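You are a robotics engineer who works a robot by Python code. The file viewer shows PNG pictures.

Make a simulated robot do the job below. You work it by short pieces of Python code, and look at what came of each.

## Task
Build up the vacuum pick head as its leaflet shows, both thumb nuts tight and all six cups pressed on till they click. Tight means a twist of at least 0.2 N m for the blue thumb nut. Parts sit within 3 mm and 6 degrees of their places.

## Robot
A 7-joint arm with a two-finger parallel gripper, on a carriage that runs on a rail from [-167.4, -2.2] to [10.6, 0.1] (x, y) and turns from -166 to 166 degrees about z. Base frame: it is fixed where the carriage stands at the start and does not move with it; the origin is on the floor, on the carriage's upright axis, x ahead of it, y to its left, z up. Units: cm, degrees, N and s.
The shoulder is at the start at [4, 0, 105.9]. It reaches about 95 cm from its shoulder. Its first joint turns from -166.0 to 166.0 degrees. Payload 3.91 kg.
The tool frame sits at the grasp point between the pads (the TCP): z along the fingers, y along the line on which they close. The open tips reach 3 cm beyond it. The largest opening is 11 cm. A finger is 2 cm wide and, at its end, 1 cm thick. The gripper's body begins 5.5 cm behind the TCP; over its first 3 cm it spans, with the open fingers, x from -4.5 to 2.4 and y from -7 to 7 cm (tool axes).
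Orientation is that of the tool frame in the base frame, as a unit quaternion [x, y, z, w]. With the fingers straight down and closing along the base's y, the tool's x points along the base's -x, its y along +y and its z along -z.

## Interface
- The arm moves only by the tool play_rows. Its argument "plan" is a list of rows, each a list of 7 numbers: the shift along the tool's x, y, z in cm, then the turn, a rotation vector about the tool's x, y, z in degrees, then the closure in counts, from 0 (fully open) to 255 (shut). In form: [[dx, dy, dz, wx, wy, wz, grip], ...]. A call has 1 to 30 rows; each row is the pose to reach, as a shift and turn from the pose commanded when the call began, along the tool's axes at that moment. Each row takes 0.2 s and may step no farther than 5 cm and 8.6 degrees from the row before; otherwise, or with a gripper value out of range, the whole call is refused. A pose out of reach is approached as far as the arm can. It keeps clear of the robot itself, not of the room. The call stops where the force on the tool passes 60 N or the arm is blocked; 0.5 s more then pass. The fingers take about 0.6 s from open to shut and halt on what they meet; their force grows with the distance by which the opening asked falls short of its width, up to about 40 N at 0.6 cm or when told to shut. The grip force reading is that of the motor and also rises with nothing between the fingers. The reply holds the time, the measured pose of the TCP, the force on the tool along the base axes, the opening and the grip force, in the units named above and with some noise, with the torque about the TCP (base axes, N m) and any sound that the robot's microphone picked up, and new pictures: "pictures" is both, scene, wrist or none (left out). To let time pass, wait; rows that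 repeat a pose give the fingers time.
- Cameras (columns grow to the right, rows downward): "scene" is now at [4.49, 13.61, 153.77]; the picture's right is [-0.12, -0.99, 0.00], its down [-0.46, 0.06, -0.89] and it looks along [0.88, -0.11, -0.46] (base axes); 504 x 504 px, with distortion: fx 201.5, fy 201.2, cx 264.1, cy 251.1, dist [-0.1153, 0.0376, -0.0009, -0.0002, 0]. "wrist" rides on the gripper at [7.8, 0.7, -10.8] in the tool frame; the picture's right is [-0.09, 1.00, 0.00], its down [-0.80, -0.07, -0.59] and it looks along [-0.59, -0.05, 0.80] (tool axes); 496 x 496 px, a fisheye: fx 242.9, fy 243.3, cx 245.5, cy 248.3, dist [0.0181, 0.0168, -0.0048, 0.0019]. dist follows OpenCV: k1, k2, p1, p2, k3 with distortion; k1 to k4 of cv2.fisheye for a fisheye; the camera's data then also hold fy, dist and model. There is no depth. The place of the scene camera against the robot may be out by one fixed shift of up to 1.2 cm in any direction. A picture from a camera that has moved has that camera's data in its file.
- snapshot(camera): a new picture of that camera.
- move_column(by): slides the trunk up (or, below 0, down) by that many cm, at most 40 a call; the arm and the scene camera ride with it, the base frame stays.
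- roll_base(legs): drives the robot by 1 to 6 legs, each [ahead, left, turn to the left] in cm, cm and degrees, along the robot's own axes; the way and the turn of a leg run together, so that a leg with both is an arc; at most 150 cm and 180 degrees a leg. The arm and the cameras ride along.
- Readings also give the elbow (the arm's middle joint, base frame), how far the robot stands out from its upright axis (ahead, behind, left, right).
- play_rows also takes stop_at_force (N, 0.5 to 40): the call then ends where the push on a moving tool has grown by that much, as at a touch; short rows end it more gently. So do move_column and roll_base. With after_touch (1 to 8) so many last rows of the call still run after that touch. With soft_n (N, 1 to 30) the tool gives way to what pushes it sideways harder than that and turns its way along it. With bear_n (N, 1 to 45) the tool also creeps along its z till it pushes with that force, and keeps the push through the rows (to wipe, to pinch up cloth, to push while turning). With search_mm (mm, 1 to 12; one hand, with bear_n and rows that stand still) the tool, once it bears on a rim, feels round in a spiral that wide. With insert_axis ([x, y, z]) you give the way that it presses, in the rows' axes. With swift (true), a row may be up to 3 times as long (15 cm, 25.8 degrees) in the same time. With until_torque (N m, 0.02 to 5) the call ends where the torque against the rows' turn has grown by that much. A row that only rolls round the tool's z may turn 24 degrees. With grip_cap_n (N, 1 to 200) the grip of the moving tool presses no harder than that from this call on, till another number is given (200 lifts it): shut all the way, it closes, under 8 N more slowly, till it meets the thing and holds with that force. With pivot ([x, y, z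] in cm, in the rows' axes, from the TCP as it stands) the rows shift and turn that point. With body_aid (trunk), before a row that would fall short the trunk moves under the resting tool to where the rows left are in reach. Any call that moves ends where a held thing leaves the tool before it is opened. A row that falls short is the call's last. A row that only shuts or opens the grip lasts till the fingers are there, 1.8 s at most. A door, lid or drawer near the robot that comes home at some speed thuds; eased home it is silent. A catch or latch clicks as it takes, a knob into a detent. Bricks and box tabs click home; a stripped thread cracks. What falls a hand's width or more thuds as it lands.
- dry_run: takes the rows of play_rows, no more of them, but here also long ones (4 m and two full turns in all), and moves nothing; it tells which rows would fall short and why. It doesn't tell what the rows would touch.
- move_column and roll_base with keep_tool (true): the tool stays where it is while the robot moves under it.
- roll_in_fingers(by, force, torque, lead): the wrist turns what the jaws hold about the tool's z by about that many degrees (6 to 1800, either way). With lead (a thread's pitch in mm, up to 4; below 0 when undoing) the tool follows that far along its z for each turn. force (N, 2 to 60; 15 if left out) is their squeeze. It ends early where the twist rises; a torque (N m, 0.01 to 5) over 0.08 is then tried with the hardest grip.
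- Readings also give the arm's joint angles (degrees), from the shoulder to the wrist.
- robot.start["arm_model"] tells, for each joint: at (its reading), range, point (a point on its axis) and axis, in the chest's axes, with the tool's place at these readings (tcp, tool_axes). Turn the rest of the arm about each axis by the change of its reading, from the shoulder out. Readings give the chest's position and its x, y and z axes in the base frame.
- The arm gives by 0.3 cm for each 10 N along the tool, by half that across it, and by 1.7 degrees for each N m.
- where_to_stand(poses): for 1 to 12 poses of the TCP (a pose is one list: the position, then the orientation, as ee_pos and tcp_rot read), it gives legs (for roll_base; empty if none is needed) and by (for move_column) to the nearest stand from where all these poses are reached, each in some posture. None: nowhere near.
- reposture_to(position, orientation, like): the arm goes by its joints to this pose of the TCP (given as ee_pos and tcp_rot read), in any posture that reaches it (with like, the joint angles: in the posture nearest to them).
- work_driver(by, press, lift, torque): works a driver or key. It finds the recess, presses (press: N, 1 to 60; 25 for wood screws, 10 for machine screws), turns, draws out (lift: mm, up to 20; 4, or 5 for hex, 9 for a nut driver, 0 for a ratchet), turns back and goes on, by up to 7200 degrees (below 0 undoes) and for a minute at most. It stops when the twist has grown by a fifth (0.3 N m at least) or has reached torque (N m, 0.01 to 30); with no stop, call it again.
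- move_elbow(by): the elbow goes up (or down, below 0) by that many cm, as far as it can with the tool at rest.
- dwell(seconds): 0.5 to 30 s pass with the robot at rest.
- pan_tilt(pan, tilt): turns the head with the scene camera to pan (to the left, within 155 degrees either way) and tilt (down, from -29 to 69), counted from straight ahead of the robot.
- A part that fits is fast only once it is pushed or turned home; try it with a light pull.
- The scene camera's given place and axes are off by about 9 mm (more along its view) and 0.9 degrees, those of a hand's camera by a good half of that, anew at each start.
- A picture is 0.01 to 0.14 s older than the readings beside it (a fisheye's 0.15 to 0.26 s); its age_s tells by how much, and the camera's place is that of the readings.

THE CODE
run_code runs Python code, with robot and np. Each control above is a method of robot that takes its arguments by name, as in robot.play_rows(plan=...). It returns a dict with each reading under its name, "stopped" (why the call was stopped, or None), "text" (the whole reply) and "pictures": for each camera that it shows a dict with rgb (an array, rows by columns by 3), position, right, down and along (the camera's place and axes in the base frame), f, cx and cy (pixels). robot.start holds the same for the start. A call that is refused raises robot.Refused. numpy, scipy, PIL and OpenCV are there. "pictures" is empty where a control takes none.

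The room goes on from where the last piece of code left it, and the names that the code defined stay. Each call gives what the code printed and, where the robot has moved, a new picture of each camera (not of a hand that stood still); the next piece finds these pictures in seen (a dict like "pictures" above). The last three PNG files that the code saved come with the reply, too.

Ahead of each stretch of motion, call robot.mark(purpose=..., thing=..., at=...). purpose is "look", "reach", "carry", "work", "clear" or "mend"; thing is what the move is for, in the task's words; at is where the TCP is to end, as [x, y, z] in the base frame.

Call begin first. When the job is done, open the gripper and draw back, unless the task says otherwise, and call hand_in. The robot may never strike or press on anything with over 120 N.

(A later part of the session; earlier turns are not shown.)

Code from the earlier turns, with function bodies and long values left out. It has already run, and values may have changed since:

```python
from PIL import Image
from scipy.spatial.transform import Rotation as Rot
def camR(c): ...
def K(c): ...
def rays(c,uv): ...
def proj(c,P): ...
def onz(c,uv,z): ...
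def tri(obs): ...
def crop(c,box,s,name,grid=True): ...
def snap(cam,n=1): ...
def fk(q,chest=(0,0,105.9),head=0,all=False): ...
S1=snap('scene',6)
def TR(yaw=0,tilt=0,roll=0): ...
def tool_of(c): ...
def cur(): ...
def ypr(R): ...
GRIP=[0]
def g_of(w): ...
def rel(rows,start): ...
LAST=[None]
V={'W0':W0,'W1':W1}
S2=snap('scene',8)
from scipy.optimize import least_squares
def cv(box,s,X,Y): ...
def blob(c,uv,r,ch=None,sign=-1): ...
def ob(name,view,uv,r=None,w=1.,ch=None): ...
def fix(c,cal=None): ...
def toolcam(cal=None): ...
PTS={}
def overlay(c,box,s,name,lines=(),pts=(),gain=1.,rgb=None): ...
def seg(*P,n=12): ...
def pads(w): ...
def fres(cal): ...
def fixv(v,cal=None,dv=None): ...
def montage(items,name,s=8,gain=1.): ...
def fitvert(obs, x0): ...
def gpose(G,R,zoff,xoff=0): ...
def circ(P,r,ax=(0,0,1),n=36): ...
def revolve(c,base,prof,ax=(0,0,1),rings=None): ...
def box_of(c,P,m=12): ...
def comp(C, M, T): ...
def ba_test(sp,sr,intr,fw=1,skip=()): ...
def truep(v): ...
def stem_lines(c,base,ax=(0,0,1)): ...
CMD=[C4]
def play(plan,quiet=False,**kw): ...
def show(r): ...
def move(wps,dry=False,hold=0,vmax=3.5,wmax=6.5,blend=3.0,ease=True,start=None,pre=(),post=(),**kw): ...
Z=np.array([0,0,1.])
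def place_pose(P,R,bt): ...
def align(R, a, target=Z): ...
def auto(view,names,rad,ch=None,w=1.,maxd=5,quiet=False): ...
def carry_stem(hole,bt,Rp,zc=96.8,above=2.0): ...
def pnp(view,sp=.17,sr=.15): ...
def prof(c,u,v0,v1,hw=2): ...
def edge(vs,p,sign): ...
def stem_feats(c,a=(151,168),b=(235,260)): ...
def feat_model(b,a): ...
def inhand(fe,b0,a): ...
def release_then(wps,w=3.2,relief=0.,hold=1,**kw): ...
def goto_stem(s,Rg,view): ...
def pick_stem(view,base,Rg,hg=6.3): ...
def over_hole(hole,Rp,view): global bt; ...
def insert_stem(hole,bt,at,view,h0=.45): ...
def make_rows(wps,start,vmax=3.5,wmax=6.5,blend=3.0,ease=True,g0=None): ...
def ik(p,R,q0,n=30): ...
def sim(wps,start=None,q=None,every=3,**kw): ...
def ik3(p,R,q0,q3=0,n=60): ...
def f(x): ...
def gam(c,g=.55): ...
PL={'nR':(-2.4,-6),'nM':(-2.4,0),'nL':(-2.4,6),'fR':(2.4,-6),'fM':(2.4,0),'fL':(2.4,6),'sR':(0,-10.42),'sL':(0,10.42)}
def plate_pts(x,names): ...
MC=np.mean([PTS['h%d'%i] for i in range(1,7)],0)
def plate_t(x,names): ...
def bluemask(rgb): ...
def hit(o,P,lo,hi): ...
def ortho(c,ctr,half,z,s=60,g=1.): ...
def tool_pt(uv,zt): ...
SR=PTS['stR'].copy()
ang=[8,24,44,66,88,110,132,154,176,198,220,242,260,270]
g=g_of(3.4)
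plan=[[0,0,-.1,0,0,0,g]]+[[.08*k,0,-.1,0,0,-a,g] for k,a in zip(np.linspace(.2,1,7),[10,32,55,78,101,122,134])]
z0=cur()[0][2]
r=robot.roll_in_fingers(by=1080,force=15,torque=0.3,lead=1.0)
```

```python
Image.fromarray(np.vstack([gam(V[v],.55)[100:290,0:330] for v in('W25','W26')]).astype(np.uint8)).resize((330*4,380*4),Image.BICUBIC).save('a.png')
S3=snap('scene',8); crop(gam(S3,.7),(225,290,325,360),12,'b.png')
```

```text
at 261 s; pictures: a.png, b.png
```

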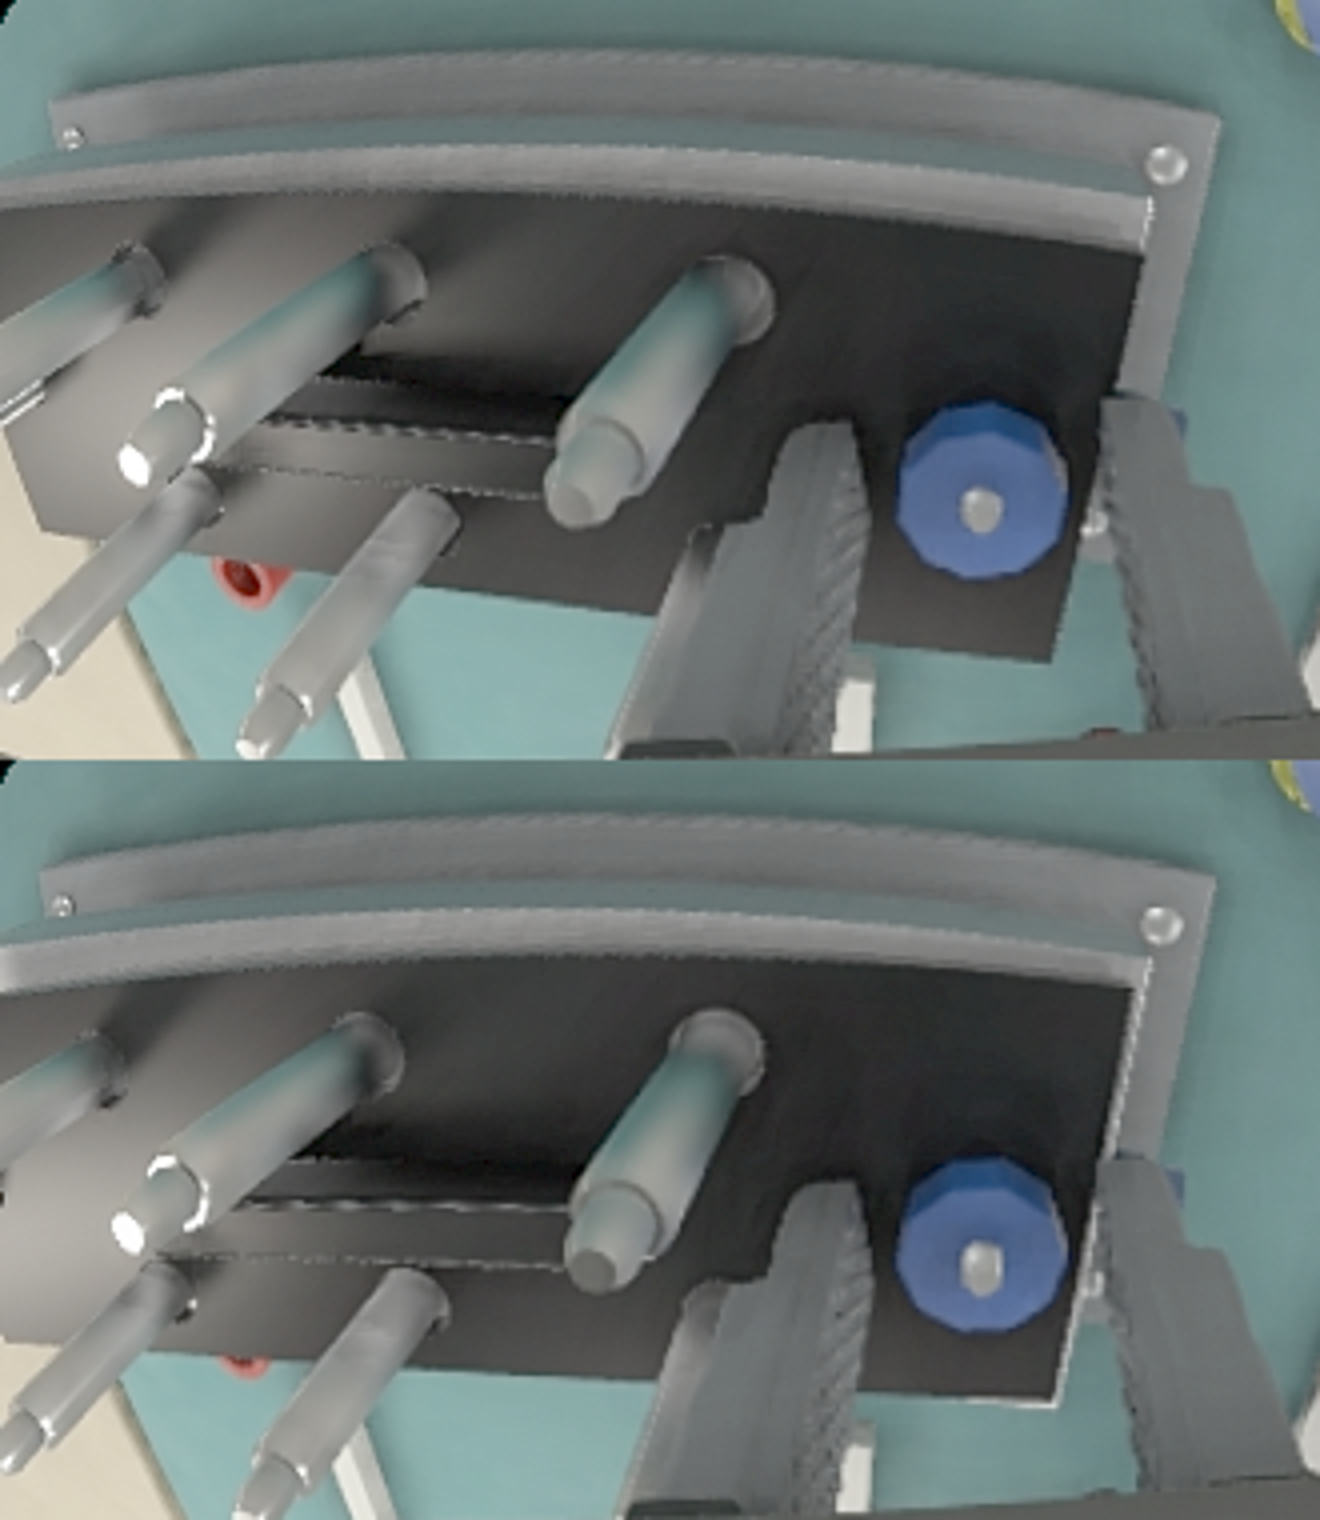

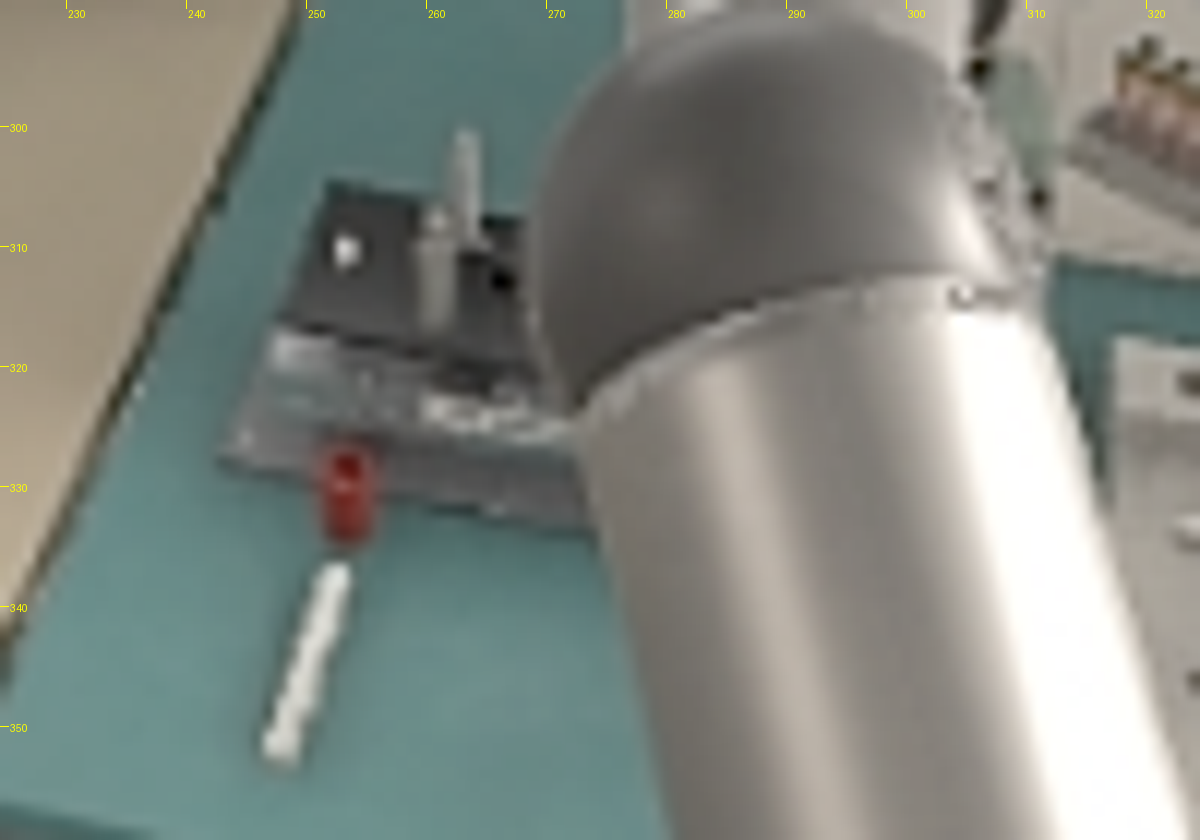

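```python
RZM=Rot.from_euler('z',.68,degrees=True).as_matrix()
def plate_fit(view,obs):
    c=fixv(view)
    def f(x):
        Rm=RZM@Rot.from_euler('xz',[x[3],x[4]],degrees=True).as_matrix(); return np.r_[np.concatenate([proj(c,np.array([x[0],x[1],x[2]])+Rm@np.r_[q,0])[0]-uv for q,uv in obs]),(x[:2]-MC[:2])/.12*.4,x[4]/.5*.4]
    s=least_squares(f,np.r_[MC[:2],92.2,0,0]); x=s.x; print(view,x,np.round(s.fun,1),'top at studs R,L',x[2]-10.42*np.sin(np.radians(x[3])),x[2]+10.42*np.sin(np.radians(x[3])))
MC=np.mean([PTS['h%d'%i] for i in range(1,7)],0)
for v in('W23','W24','W25','W26'):
    auto(v,['k3','k4','k5'] if v in('W25','W26') else ['k5'],.6,maxd=7,quiet=True); auto(v,['c1','c3'] if v in('W25','W26') else ['c1'] if v=='W24' else ['c1','c2','c3','c4'],.28,2,maxd=7,quiet=True); pnp(v,.15,.1)
q4=((0,100),4)
plate_fit('W25',[((4,-12.1),cv(*q4,1143,257)),((-4,-12.1),cv(*q4,1051,662)),((-4,12.1),cv(*q4,42,529)),((2.4,-6),cv(*q4,730,300)),((2.4,0),cv(*q4,390,283))])
plate_fit('W26',[((4,-12.1),cv(*q4,1132,229)),((-4,-12.1),cv(*q4,1056,637)),((-4,12.1),cv(*q4,3,577)),((2.4,-6),cv(*q4,718,292)),((2.4,0),cv(*q4,366,293))])
plate_fit('W22',[((4,-12.1),cv((0,0),3,703,421)),((4,12.1),cv((0,0),3,229,846)),((2.4,-6),(184.7,203))])
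```

```text
pnp [ 0.15  -0.119 -0.004  0.119 -0.04  -0.074] res [-0.1 -0.  -0.3 -0.1 -0.   0.4  0.1 -0.1  0.2 -0.1] true-cmd [-0.062 -0.07   0.581]


pnp [-0.042 -0.061  0.029 -0.011  0.005 -0.006] res [-0.  0.] true-cmd [-0.304 -0.29   0.455]


pnp [ 0.133 -0.048 -0.145  0.018 -0.071 -0.022] res [ 0.1  0.  -0.  -0.  -0.2 -0.1  0.  -0.  -0.   0.1] true-cmd [ 0.086 -0.122  0.115]


pnp [ 0.049 -0.108  0.038 -0.017 -0.052 -0.02 ] res [ 0.2 -0.   0.  -0.1 -0.2 -0.   0.1 -0.  -0.1  0.1] true-cmd [ 0.059 -0.109  0.031]
W25 [80.931 24.827 92.296  0.269 -0.801] [ 0.1 -0.7 -0.8  0.6  0.2  0.6  0.1  0.5  0.3 -0.6  0.1 -0.7 -0.6] top at studs R,L 92.24707963114251 92.34493833021197
W26 [81.007 24.853 92.748  4.32   0.317] [ 0.1 -0.9 -1.4  0.9  0.3  0.6  0.7  0.2  0.1 -0.5  0.3 -0.6  0.3] top at studs R,L 91.96269722211385 93.53265294723293
W22 [80.946 24.927 92.344  0.134 -0.01 ] [-0.3 -0.  -0.2 -0.1  0.4  0.2  0.1 -0.4 -0. ] top at studs R,L 92.31975854136053 92.36851597573661
at 261 s; pictures: none, as the robot has not moved
```

```python
robot.mark(purpose='mend',thing='blue thumb nut',at=list(cur()[0]+Z*.3))
z0=cur()[0][2]
r=robot.roll_in_fingers(by=-1080,force=15,lead=-1.0); print(r['text']); CMD[0]=cur(); print(CMD[0][0],ypr(CMD[0][1]),'dz',CMD[0][0][2]-z0); LAST[0]=r; GRIP[0]=g_of(r['opening'])
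V['W27']=snap('wrist',4); crop(gam(V['W27'],.6),(0,60,496,300),3,'a.png')
```

```text
time_s: 329.2
ee_pos: [80.81, 14.71, 95.57]
tcp_rot: [0.963, -0.269, 0.006, 0.0]
wrist_force: [-0.8, -0.4, -0.1]
mean force: [-0.09, -0.15, -0.17]
ft_torque: [0.03, -0.07, -0.01]
opening: 5.92
finger_force: 0.1
joint angles: [21.8, 60.6, 26.8, 62.4, -26.8, 62.1, -123.7]
elbow: [49.67, 1.84, 129.34]
trunk travel left (down, up): [-58.4, 0.6]
robot x, y, heading: [11.04, 0.35, 19.8]
stands out: [77.1, 192.2, 76.7, 20.9]
chest position: [11.01, 0.21, 114.04]
chest axes: [[0.9398, 0.3416, 0.0], [-0.3416, 0.9398, 0.0], [0.0, 0.0, 1.0]]
head pan, tilt: [-7.0, 27.6]
fingers rolled: -601.0
strokes: 6
[80.943 14.624 95.648] [148.956  -0.628  -0.195] dz 0.23163327281335455
at 329 s; pictures: scene, wrist, a.png
```

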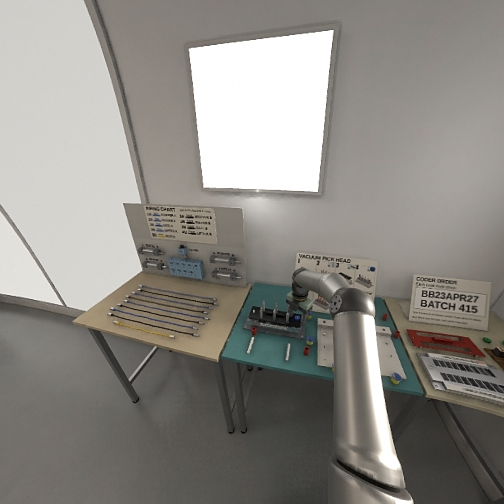

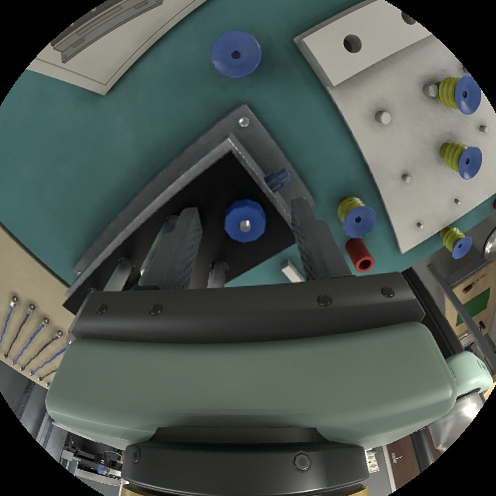

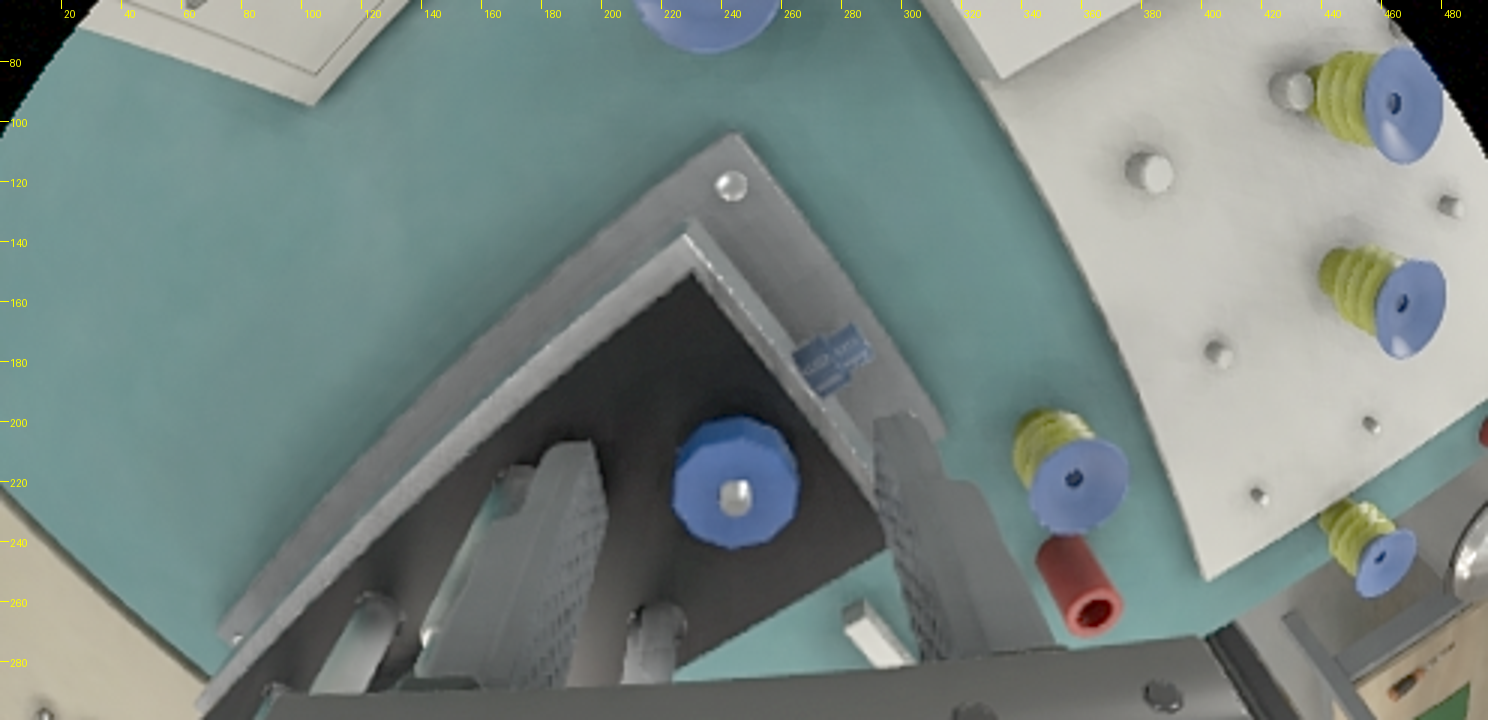

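```python
v='W27'; auto(v,['k5'],.6,maxd=7,quiet=True); auto(v,['c1','c2','c3','c4'],.28,2,maxd=7,quiet=True); pnp(v,.15,.1)
q3=((0,60),3)
plate_fit('W27',[((4,-12.1),cv(*q3,692,273)),((4,12.1),cv(*q3,200,720)),((2.4,0),cv(*q3,379,613)),((-2.4,-6),cv(*q3,657,622))])
crop(gam(V['W27'],.6),(180,170,310,270),8,'a.png')
print(truep('W27')[0],ypr(truep('W27')[1]),SR)
```

```text
pnp [ 0.148 -0.074  0.022  0.149 -0.048 -0.07 ] res [-0.2 -0.  -0.2 -0.1 -0.   0.5  0.  -0.1  0.2 -0.1] true-cmd [ 0.163 -0.038  0.029]
W27 [81.002 24.814 92.483 -1.326 -0.322] [-1.2  0.1 -1.2  0.2  1.4 -1.2  0.9  1.   0.3 -0.7 -0.3] top at studs R,L 92.72450821902773 92.24241176934821
[81.105 14.585 95.677] [148.884  -0.593  -0.348] [81.049 14.648 94.052]
at 329 s; pictures: a.png
```

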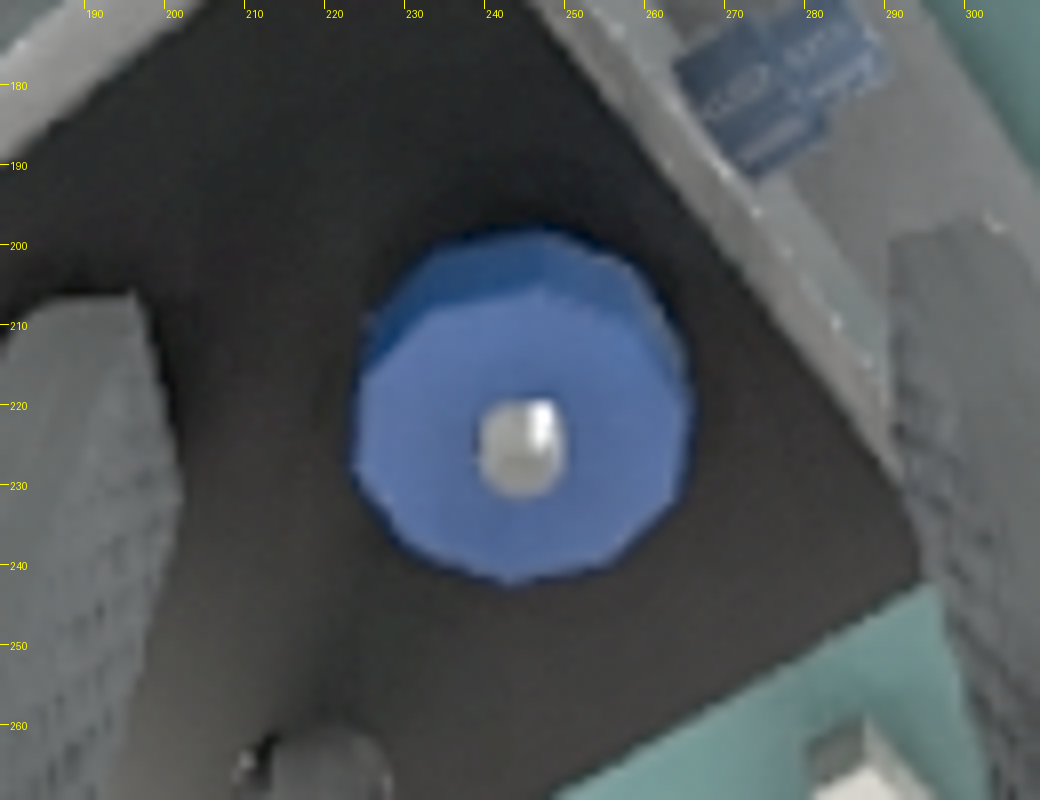

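```python
def plate_lines(z=92.27,tilt=0,dy=-.1):
    Rm=RZM@Rot.from_euler('x',tilt,degrees=True).as_matrix(); C_=np.array([MC[0],MC[1]+dy,z])
    T=lambda q:C_+Rm@np.array([q[0],q[1],0.])
    return [seg(T((4,-12.1)),T((4,12.1)),T((-4,12.1)),T((-4,-12.1)),T((4,-12.1)))]+[circ(T(PL[k]),.73) for k in('nR','nM','nL','fR','fM','fL')]
ims=[]
for v in('W23','W27'):
    overlay(fixv(v),(50,120,320,320),5,'a.png',plate_lines(),rgb=gam(V[v],.55)); ims.append(np.array(Image.open('a.png')))
Image.fromarray(ims[0]).save('a.png');Image.fromarray(ims[1]).save('b.png')
```

```text
at 329 s; pictures: a.png, b.png
```

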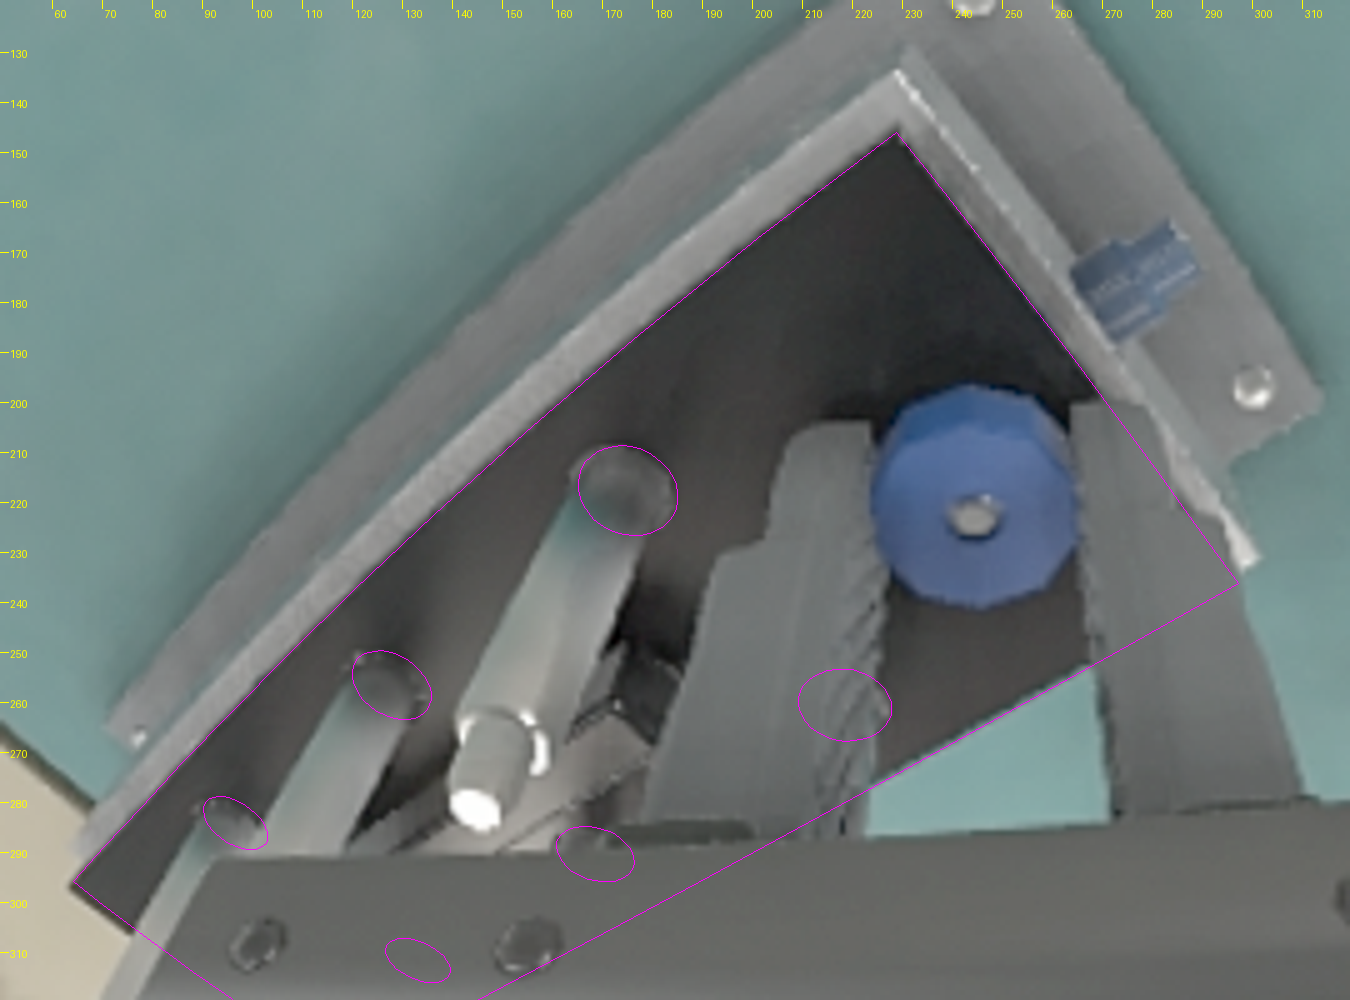

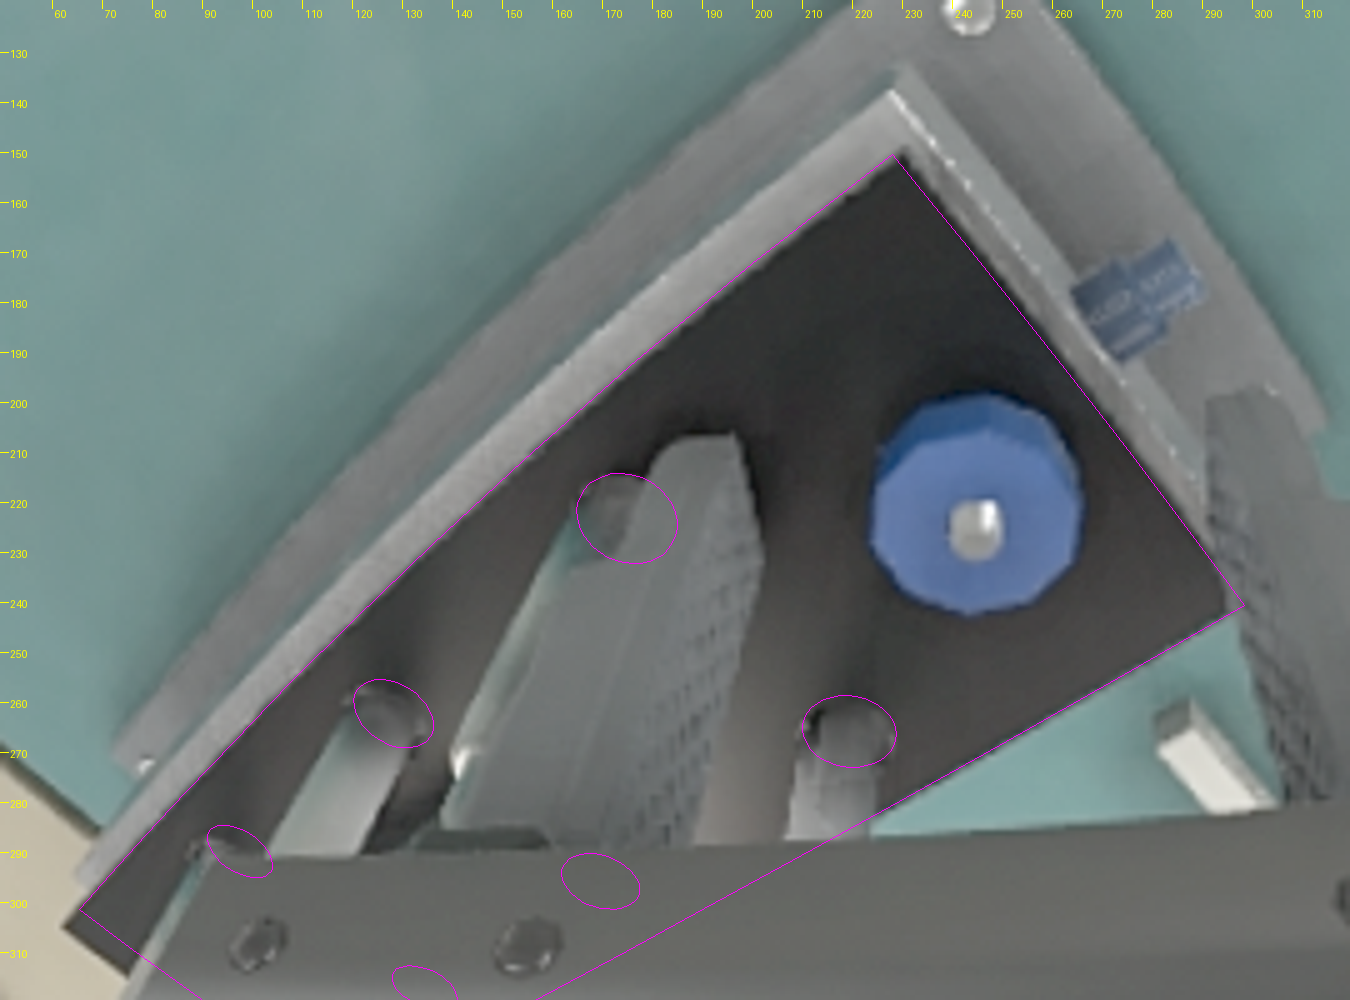

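```python
tc=toolcam(); nt=tool_pt((244.4,223.9),2.05); print(nt)
p,R=CMD[0]; ctr=p+R@np.array([nt[0],nt[1]-.035,0]); ctr[2]=95.62; print(ctr)
def sweep(a):
    n=int(np.ceil(abs(a)/22.5+1.4)); v=np.ones(n); v[0]=.45; v[-1]=.35; v[-2]=.8; return np.cumsum(v)/v.sum()*a
def yaw_rows(ctr,y0,da,g,dz=0,tiltR=np.eye(3)):
    return [(ctr+Z*dz*a/da,tiltR@TR(y0+a,0),g) for a in sweep(da)]
def run(rows,**kw):
    st=CMD[0]; plan=rel(rows,st)
    # unwrap the turn about z so that long rolls stay continuous
    prev=np.zeros(3)
    for row in plan:
        w=np.array(row[3:6]); n=np.linalg.norm(w)
        if n>1e-6:
            cands=[w/n*(n+360*k) for k in(-1,0,1)]; w=min(cands,key=lambda x:np.linalg.norm(x-prev))
        row[3:6]=list(map(float,w)); prev=w
    return play(plan,**kw)
GO=g_of(3.3); y0=149.
r=run([(ctr,TR(y0,0),GO)]+yaw_rows(ctr,y0,-288,GO)+[(ctr,TR(y0-288,0),255)],grip_cap_n=15)
r=run(yaw_rows(ctr,y0-288,288,255,.08),until_torque=.3)
ctr=ctr+Z*.08
```

```text
[-0.067  0.     2.05 ]
[80.903 14.688 95.62 ]
t 334.3 stop None F [3.7, -1.3, -0.8] T [0.01, 0.01, 0.02] open 2.36 ff 12.2 q [-6.4, 61.7, -31.3, 62.0, 30.6, 63.5, 134.6]
    p [81.025 14.734 95.776] ypr [-138.801   -0.305    0.215] rep-cmd [0.12 0.05 0.16] [ 0.2 -0.3  0.2]
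t 337.8 stop None F [2.8, -2.2, 2.2] T [-0.02, 0.0, -0.03] open 2.36 ff 11.8 q [21.6, 60.7, 26.7, 61.8, -26.5, 62.8, -124.3]
    p [80.901 14.579 95.786] ypr [149.193  -0.397   0.065] rep-cmd [-0.   -0.11  0.09] [ 0.2 -0.4  0.1]
at 338 s; pictures: scene, wrist
```

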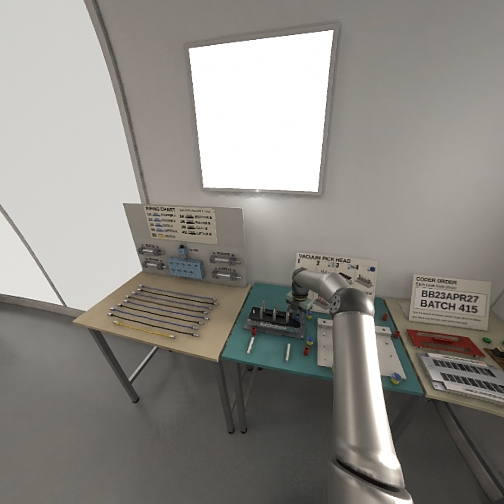

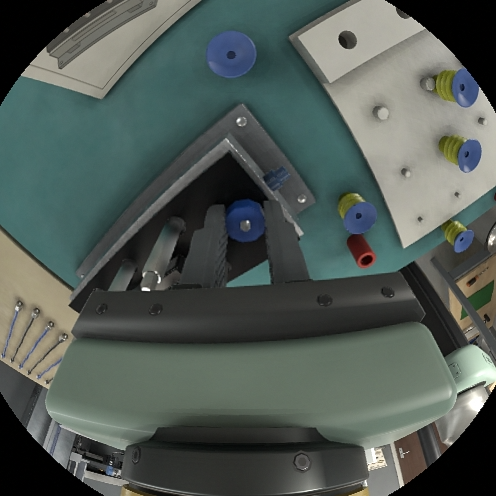

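```python
ctr=ctr+[.04,-.03,0]
r=run([(ctr,TR(y0,0),GO)]+yaw_rows(ctr,y0,-216,GO)+[(ctr,TR(y0-216,0),255)])
r=run(yaw_rows(ctr,y0-216,216,255,.06)+[(ctr+Z*.06,TR(y0,0),GO)]*2,until_torque=.3)
ctr=ctr+Z*.06; CTR_R=ctr.copy()
v='W28'; V[v]=snap('wrist',4); auto(v,['k5'],.6,maxd=7,quiet=True); auto(v,['c1','c2','c3','c4'],.28,2,maxd=7,quiet=True); pnp(v,.15,.1)
overlay(fixv(v),(50,120,320,320),5,'a.png',plate_lines(),rgb=gam(V[v],.55))
```

```text
t 342.6 stop None F [-0.1, -0.5, -0.1] T [-0.03, 0.08, 0.02] open 2.45 ff 12.0 q [0.1, 59.5, -17.5, 61.3, 17.2, 61.5, 69.5]
    p [81.01  14.594 95.7  ] ypr [-67.082  -0.073   0.002] rep-cmd [ 0.07 -0.06  0.  ] [-0.1 -0.1  0. ]
t 345.4 stop None F [0.0, 0.6, -0.1] T [0.01, 0.0, 0.01] open 3.31 ff 0.1 q [21.5, 60.5, 26.2, 62.0, -26.0, 62.5, -124.3]
    {'mean force': [0.1, 0.24, -0.05]}
    p [80.895 14.734 95.744] ypr [148.999  -0.336   0.072] rep-cmd [-0.05  0.08 -0.02] [-0.  -0.3  0.1]


pnp [ 0.164 -0.16   0.114  0.151 -0.026  0.134] res [-0.1 -0.2 -0.3 -0.2  0.1  0.6 -0.   0.   0.3 -0.1] true-cmd [ 0.111 -0.069  0.107]
at 345 s; pictures: scene, wrist, a.png
```

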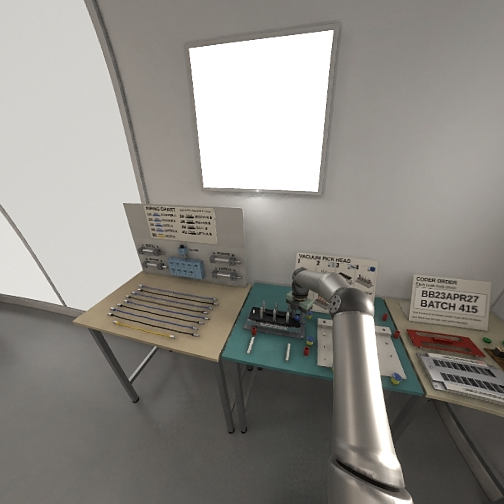

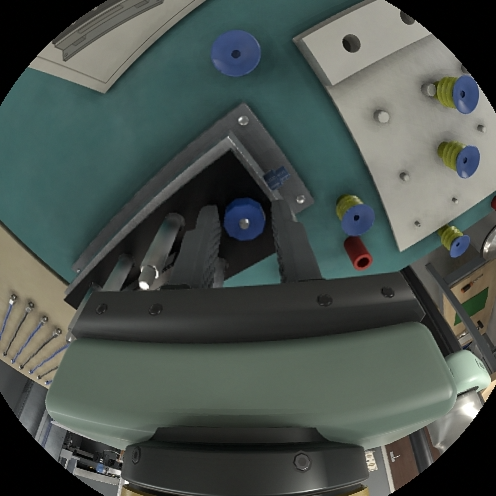

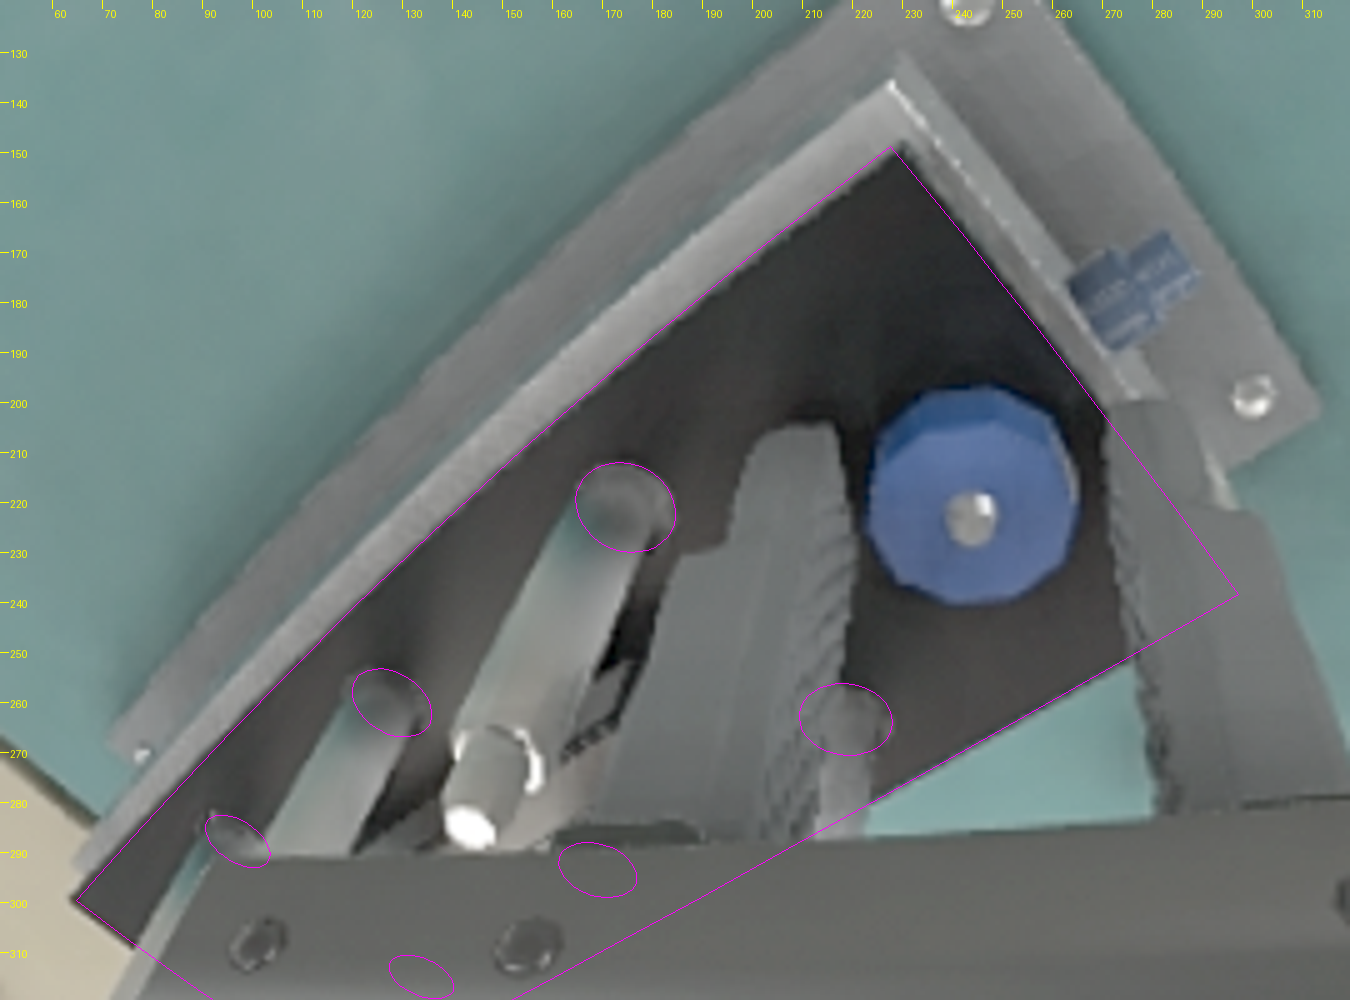

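```python
S4=snap('scene',10)
crop(gam(S1,.8),(60,180,260,350),7,'a.png'); crop(gam(S2,.8),(400,270,504,420),8,'b.png'); crop(gam(V['W1'],.8),(0,110,170,350),6,'c.png')
```

```text
at 345 s; pictures: a.png, b.png, c.png
```

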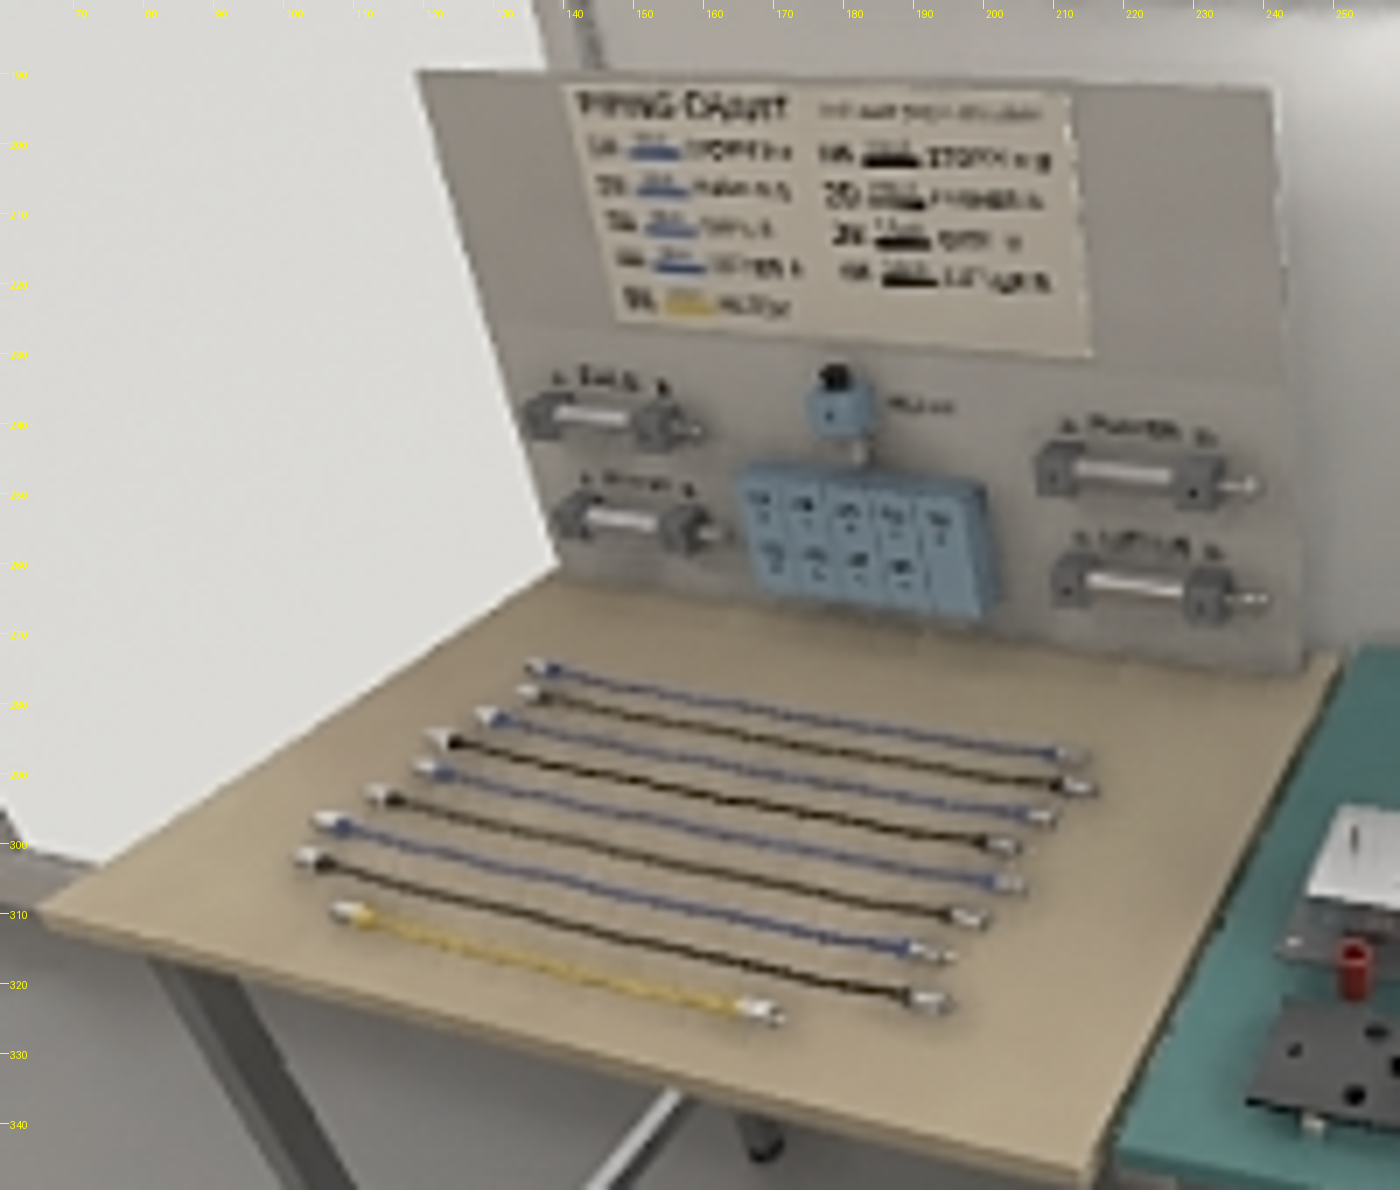

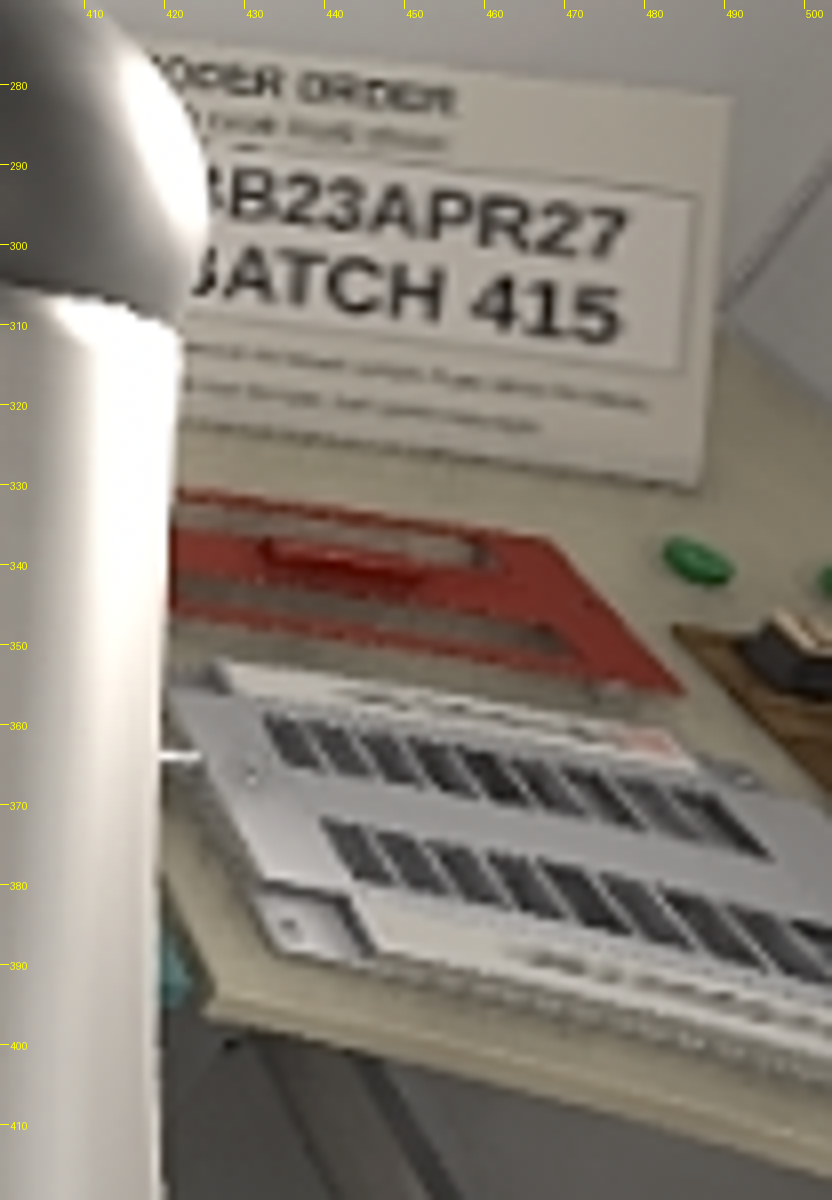

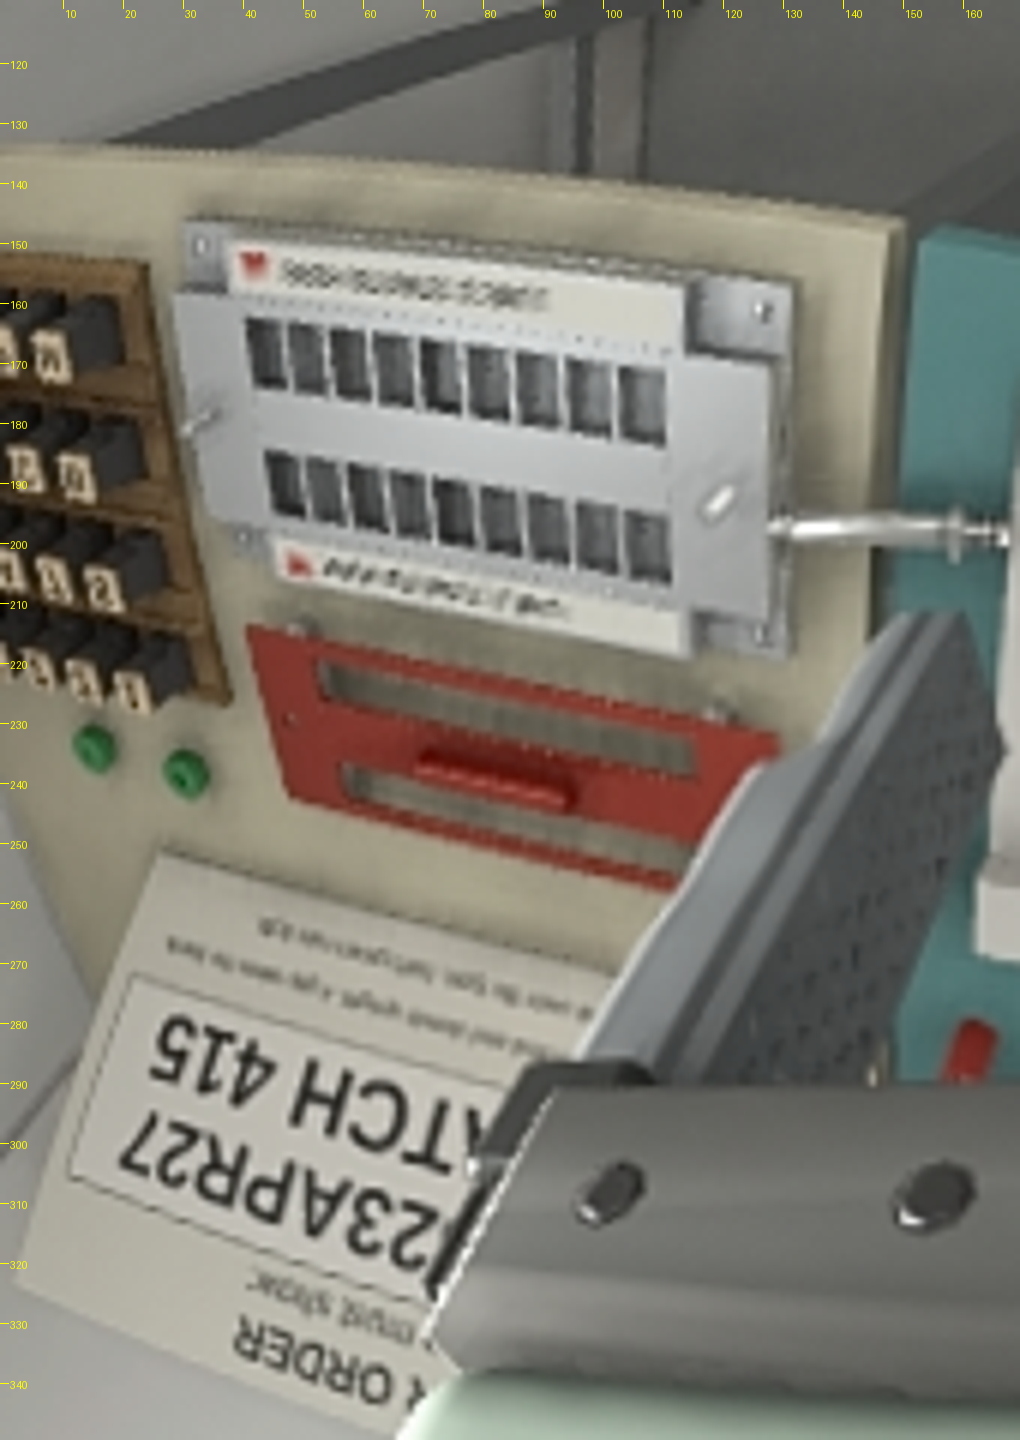

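```python
ims=[]
for v,b in(('W6',(110,185,210,295)),('W7',(100,210,200,320)),('W13',(130,210,230,320))):
    crop(gam(V[v],.7),b,6,'a.png'); ims.append(np.array(Image.open('a.png')))
Image.fromarray(np.hstack(ims)).save('a.png')
c=fixv('W6'); print(onz(c,(143,199),86.0),onz(c,(167,264),86.0),onz(c,(155,231),86.))
c=fixv('W13'); print(onz(c,(165,233),86.0),onz(c,(184,275),86.0))
crop(gam(V['W16'],.7),(396,0,496,230),6,'b.png')
```

```text
[[95.317 18.81  86.   ]] [[114.307  18.737  86.   ]] [[102.874  18.9    86.   ]]
[[97.965 19.145 86.   ]] [[113.836  19.094  86.   ]]
at 345 s; pictures: a.png, b.png
```

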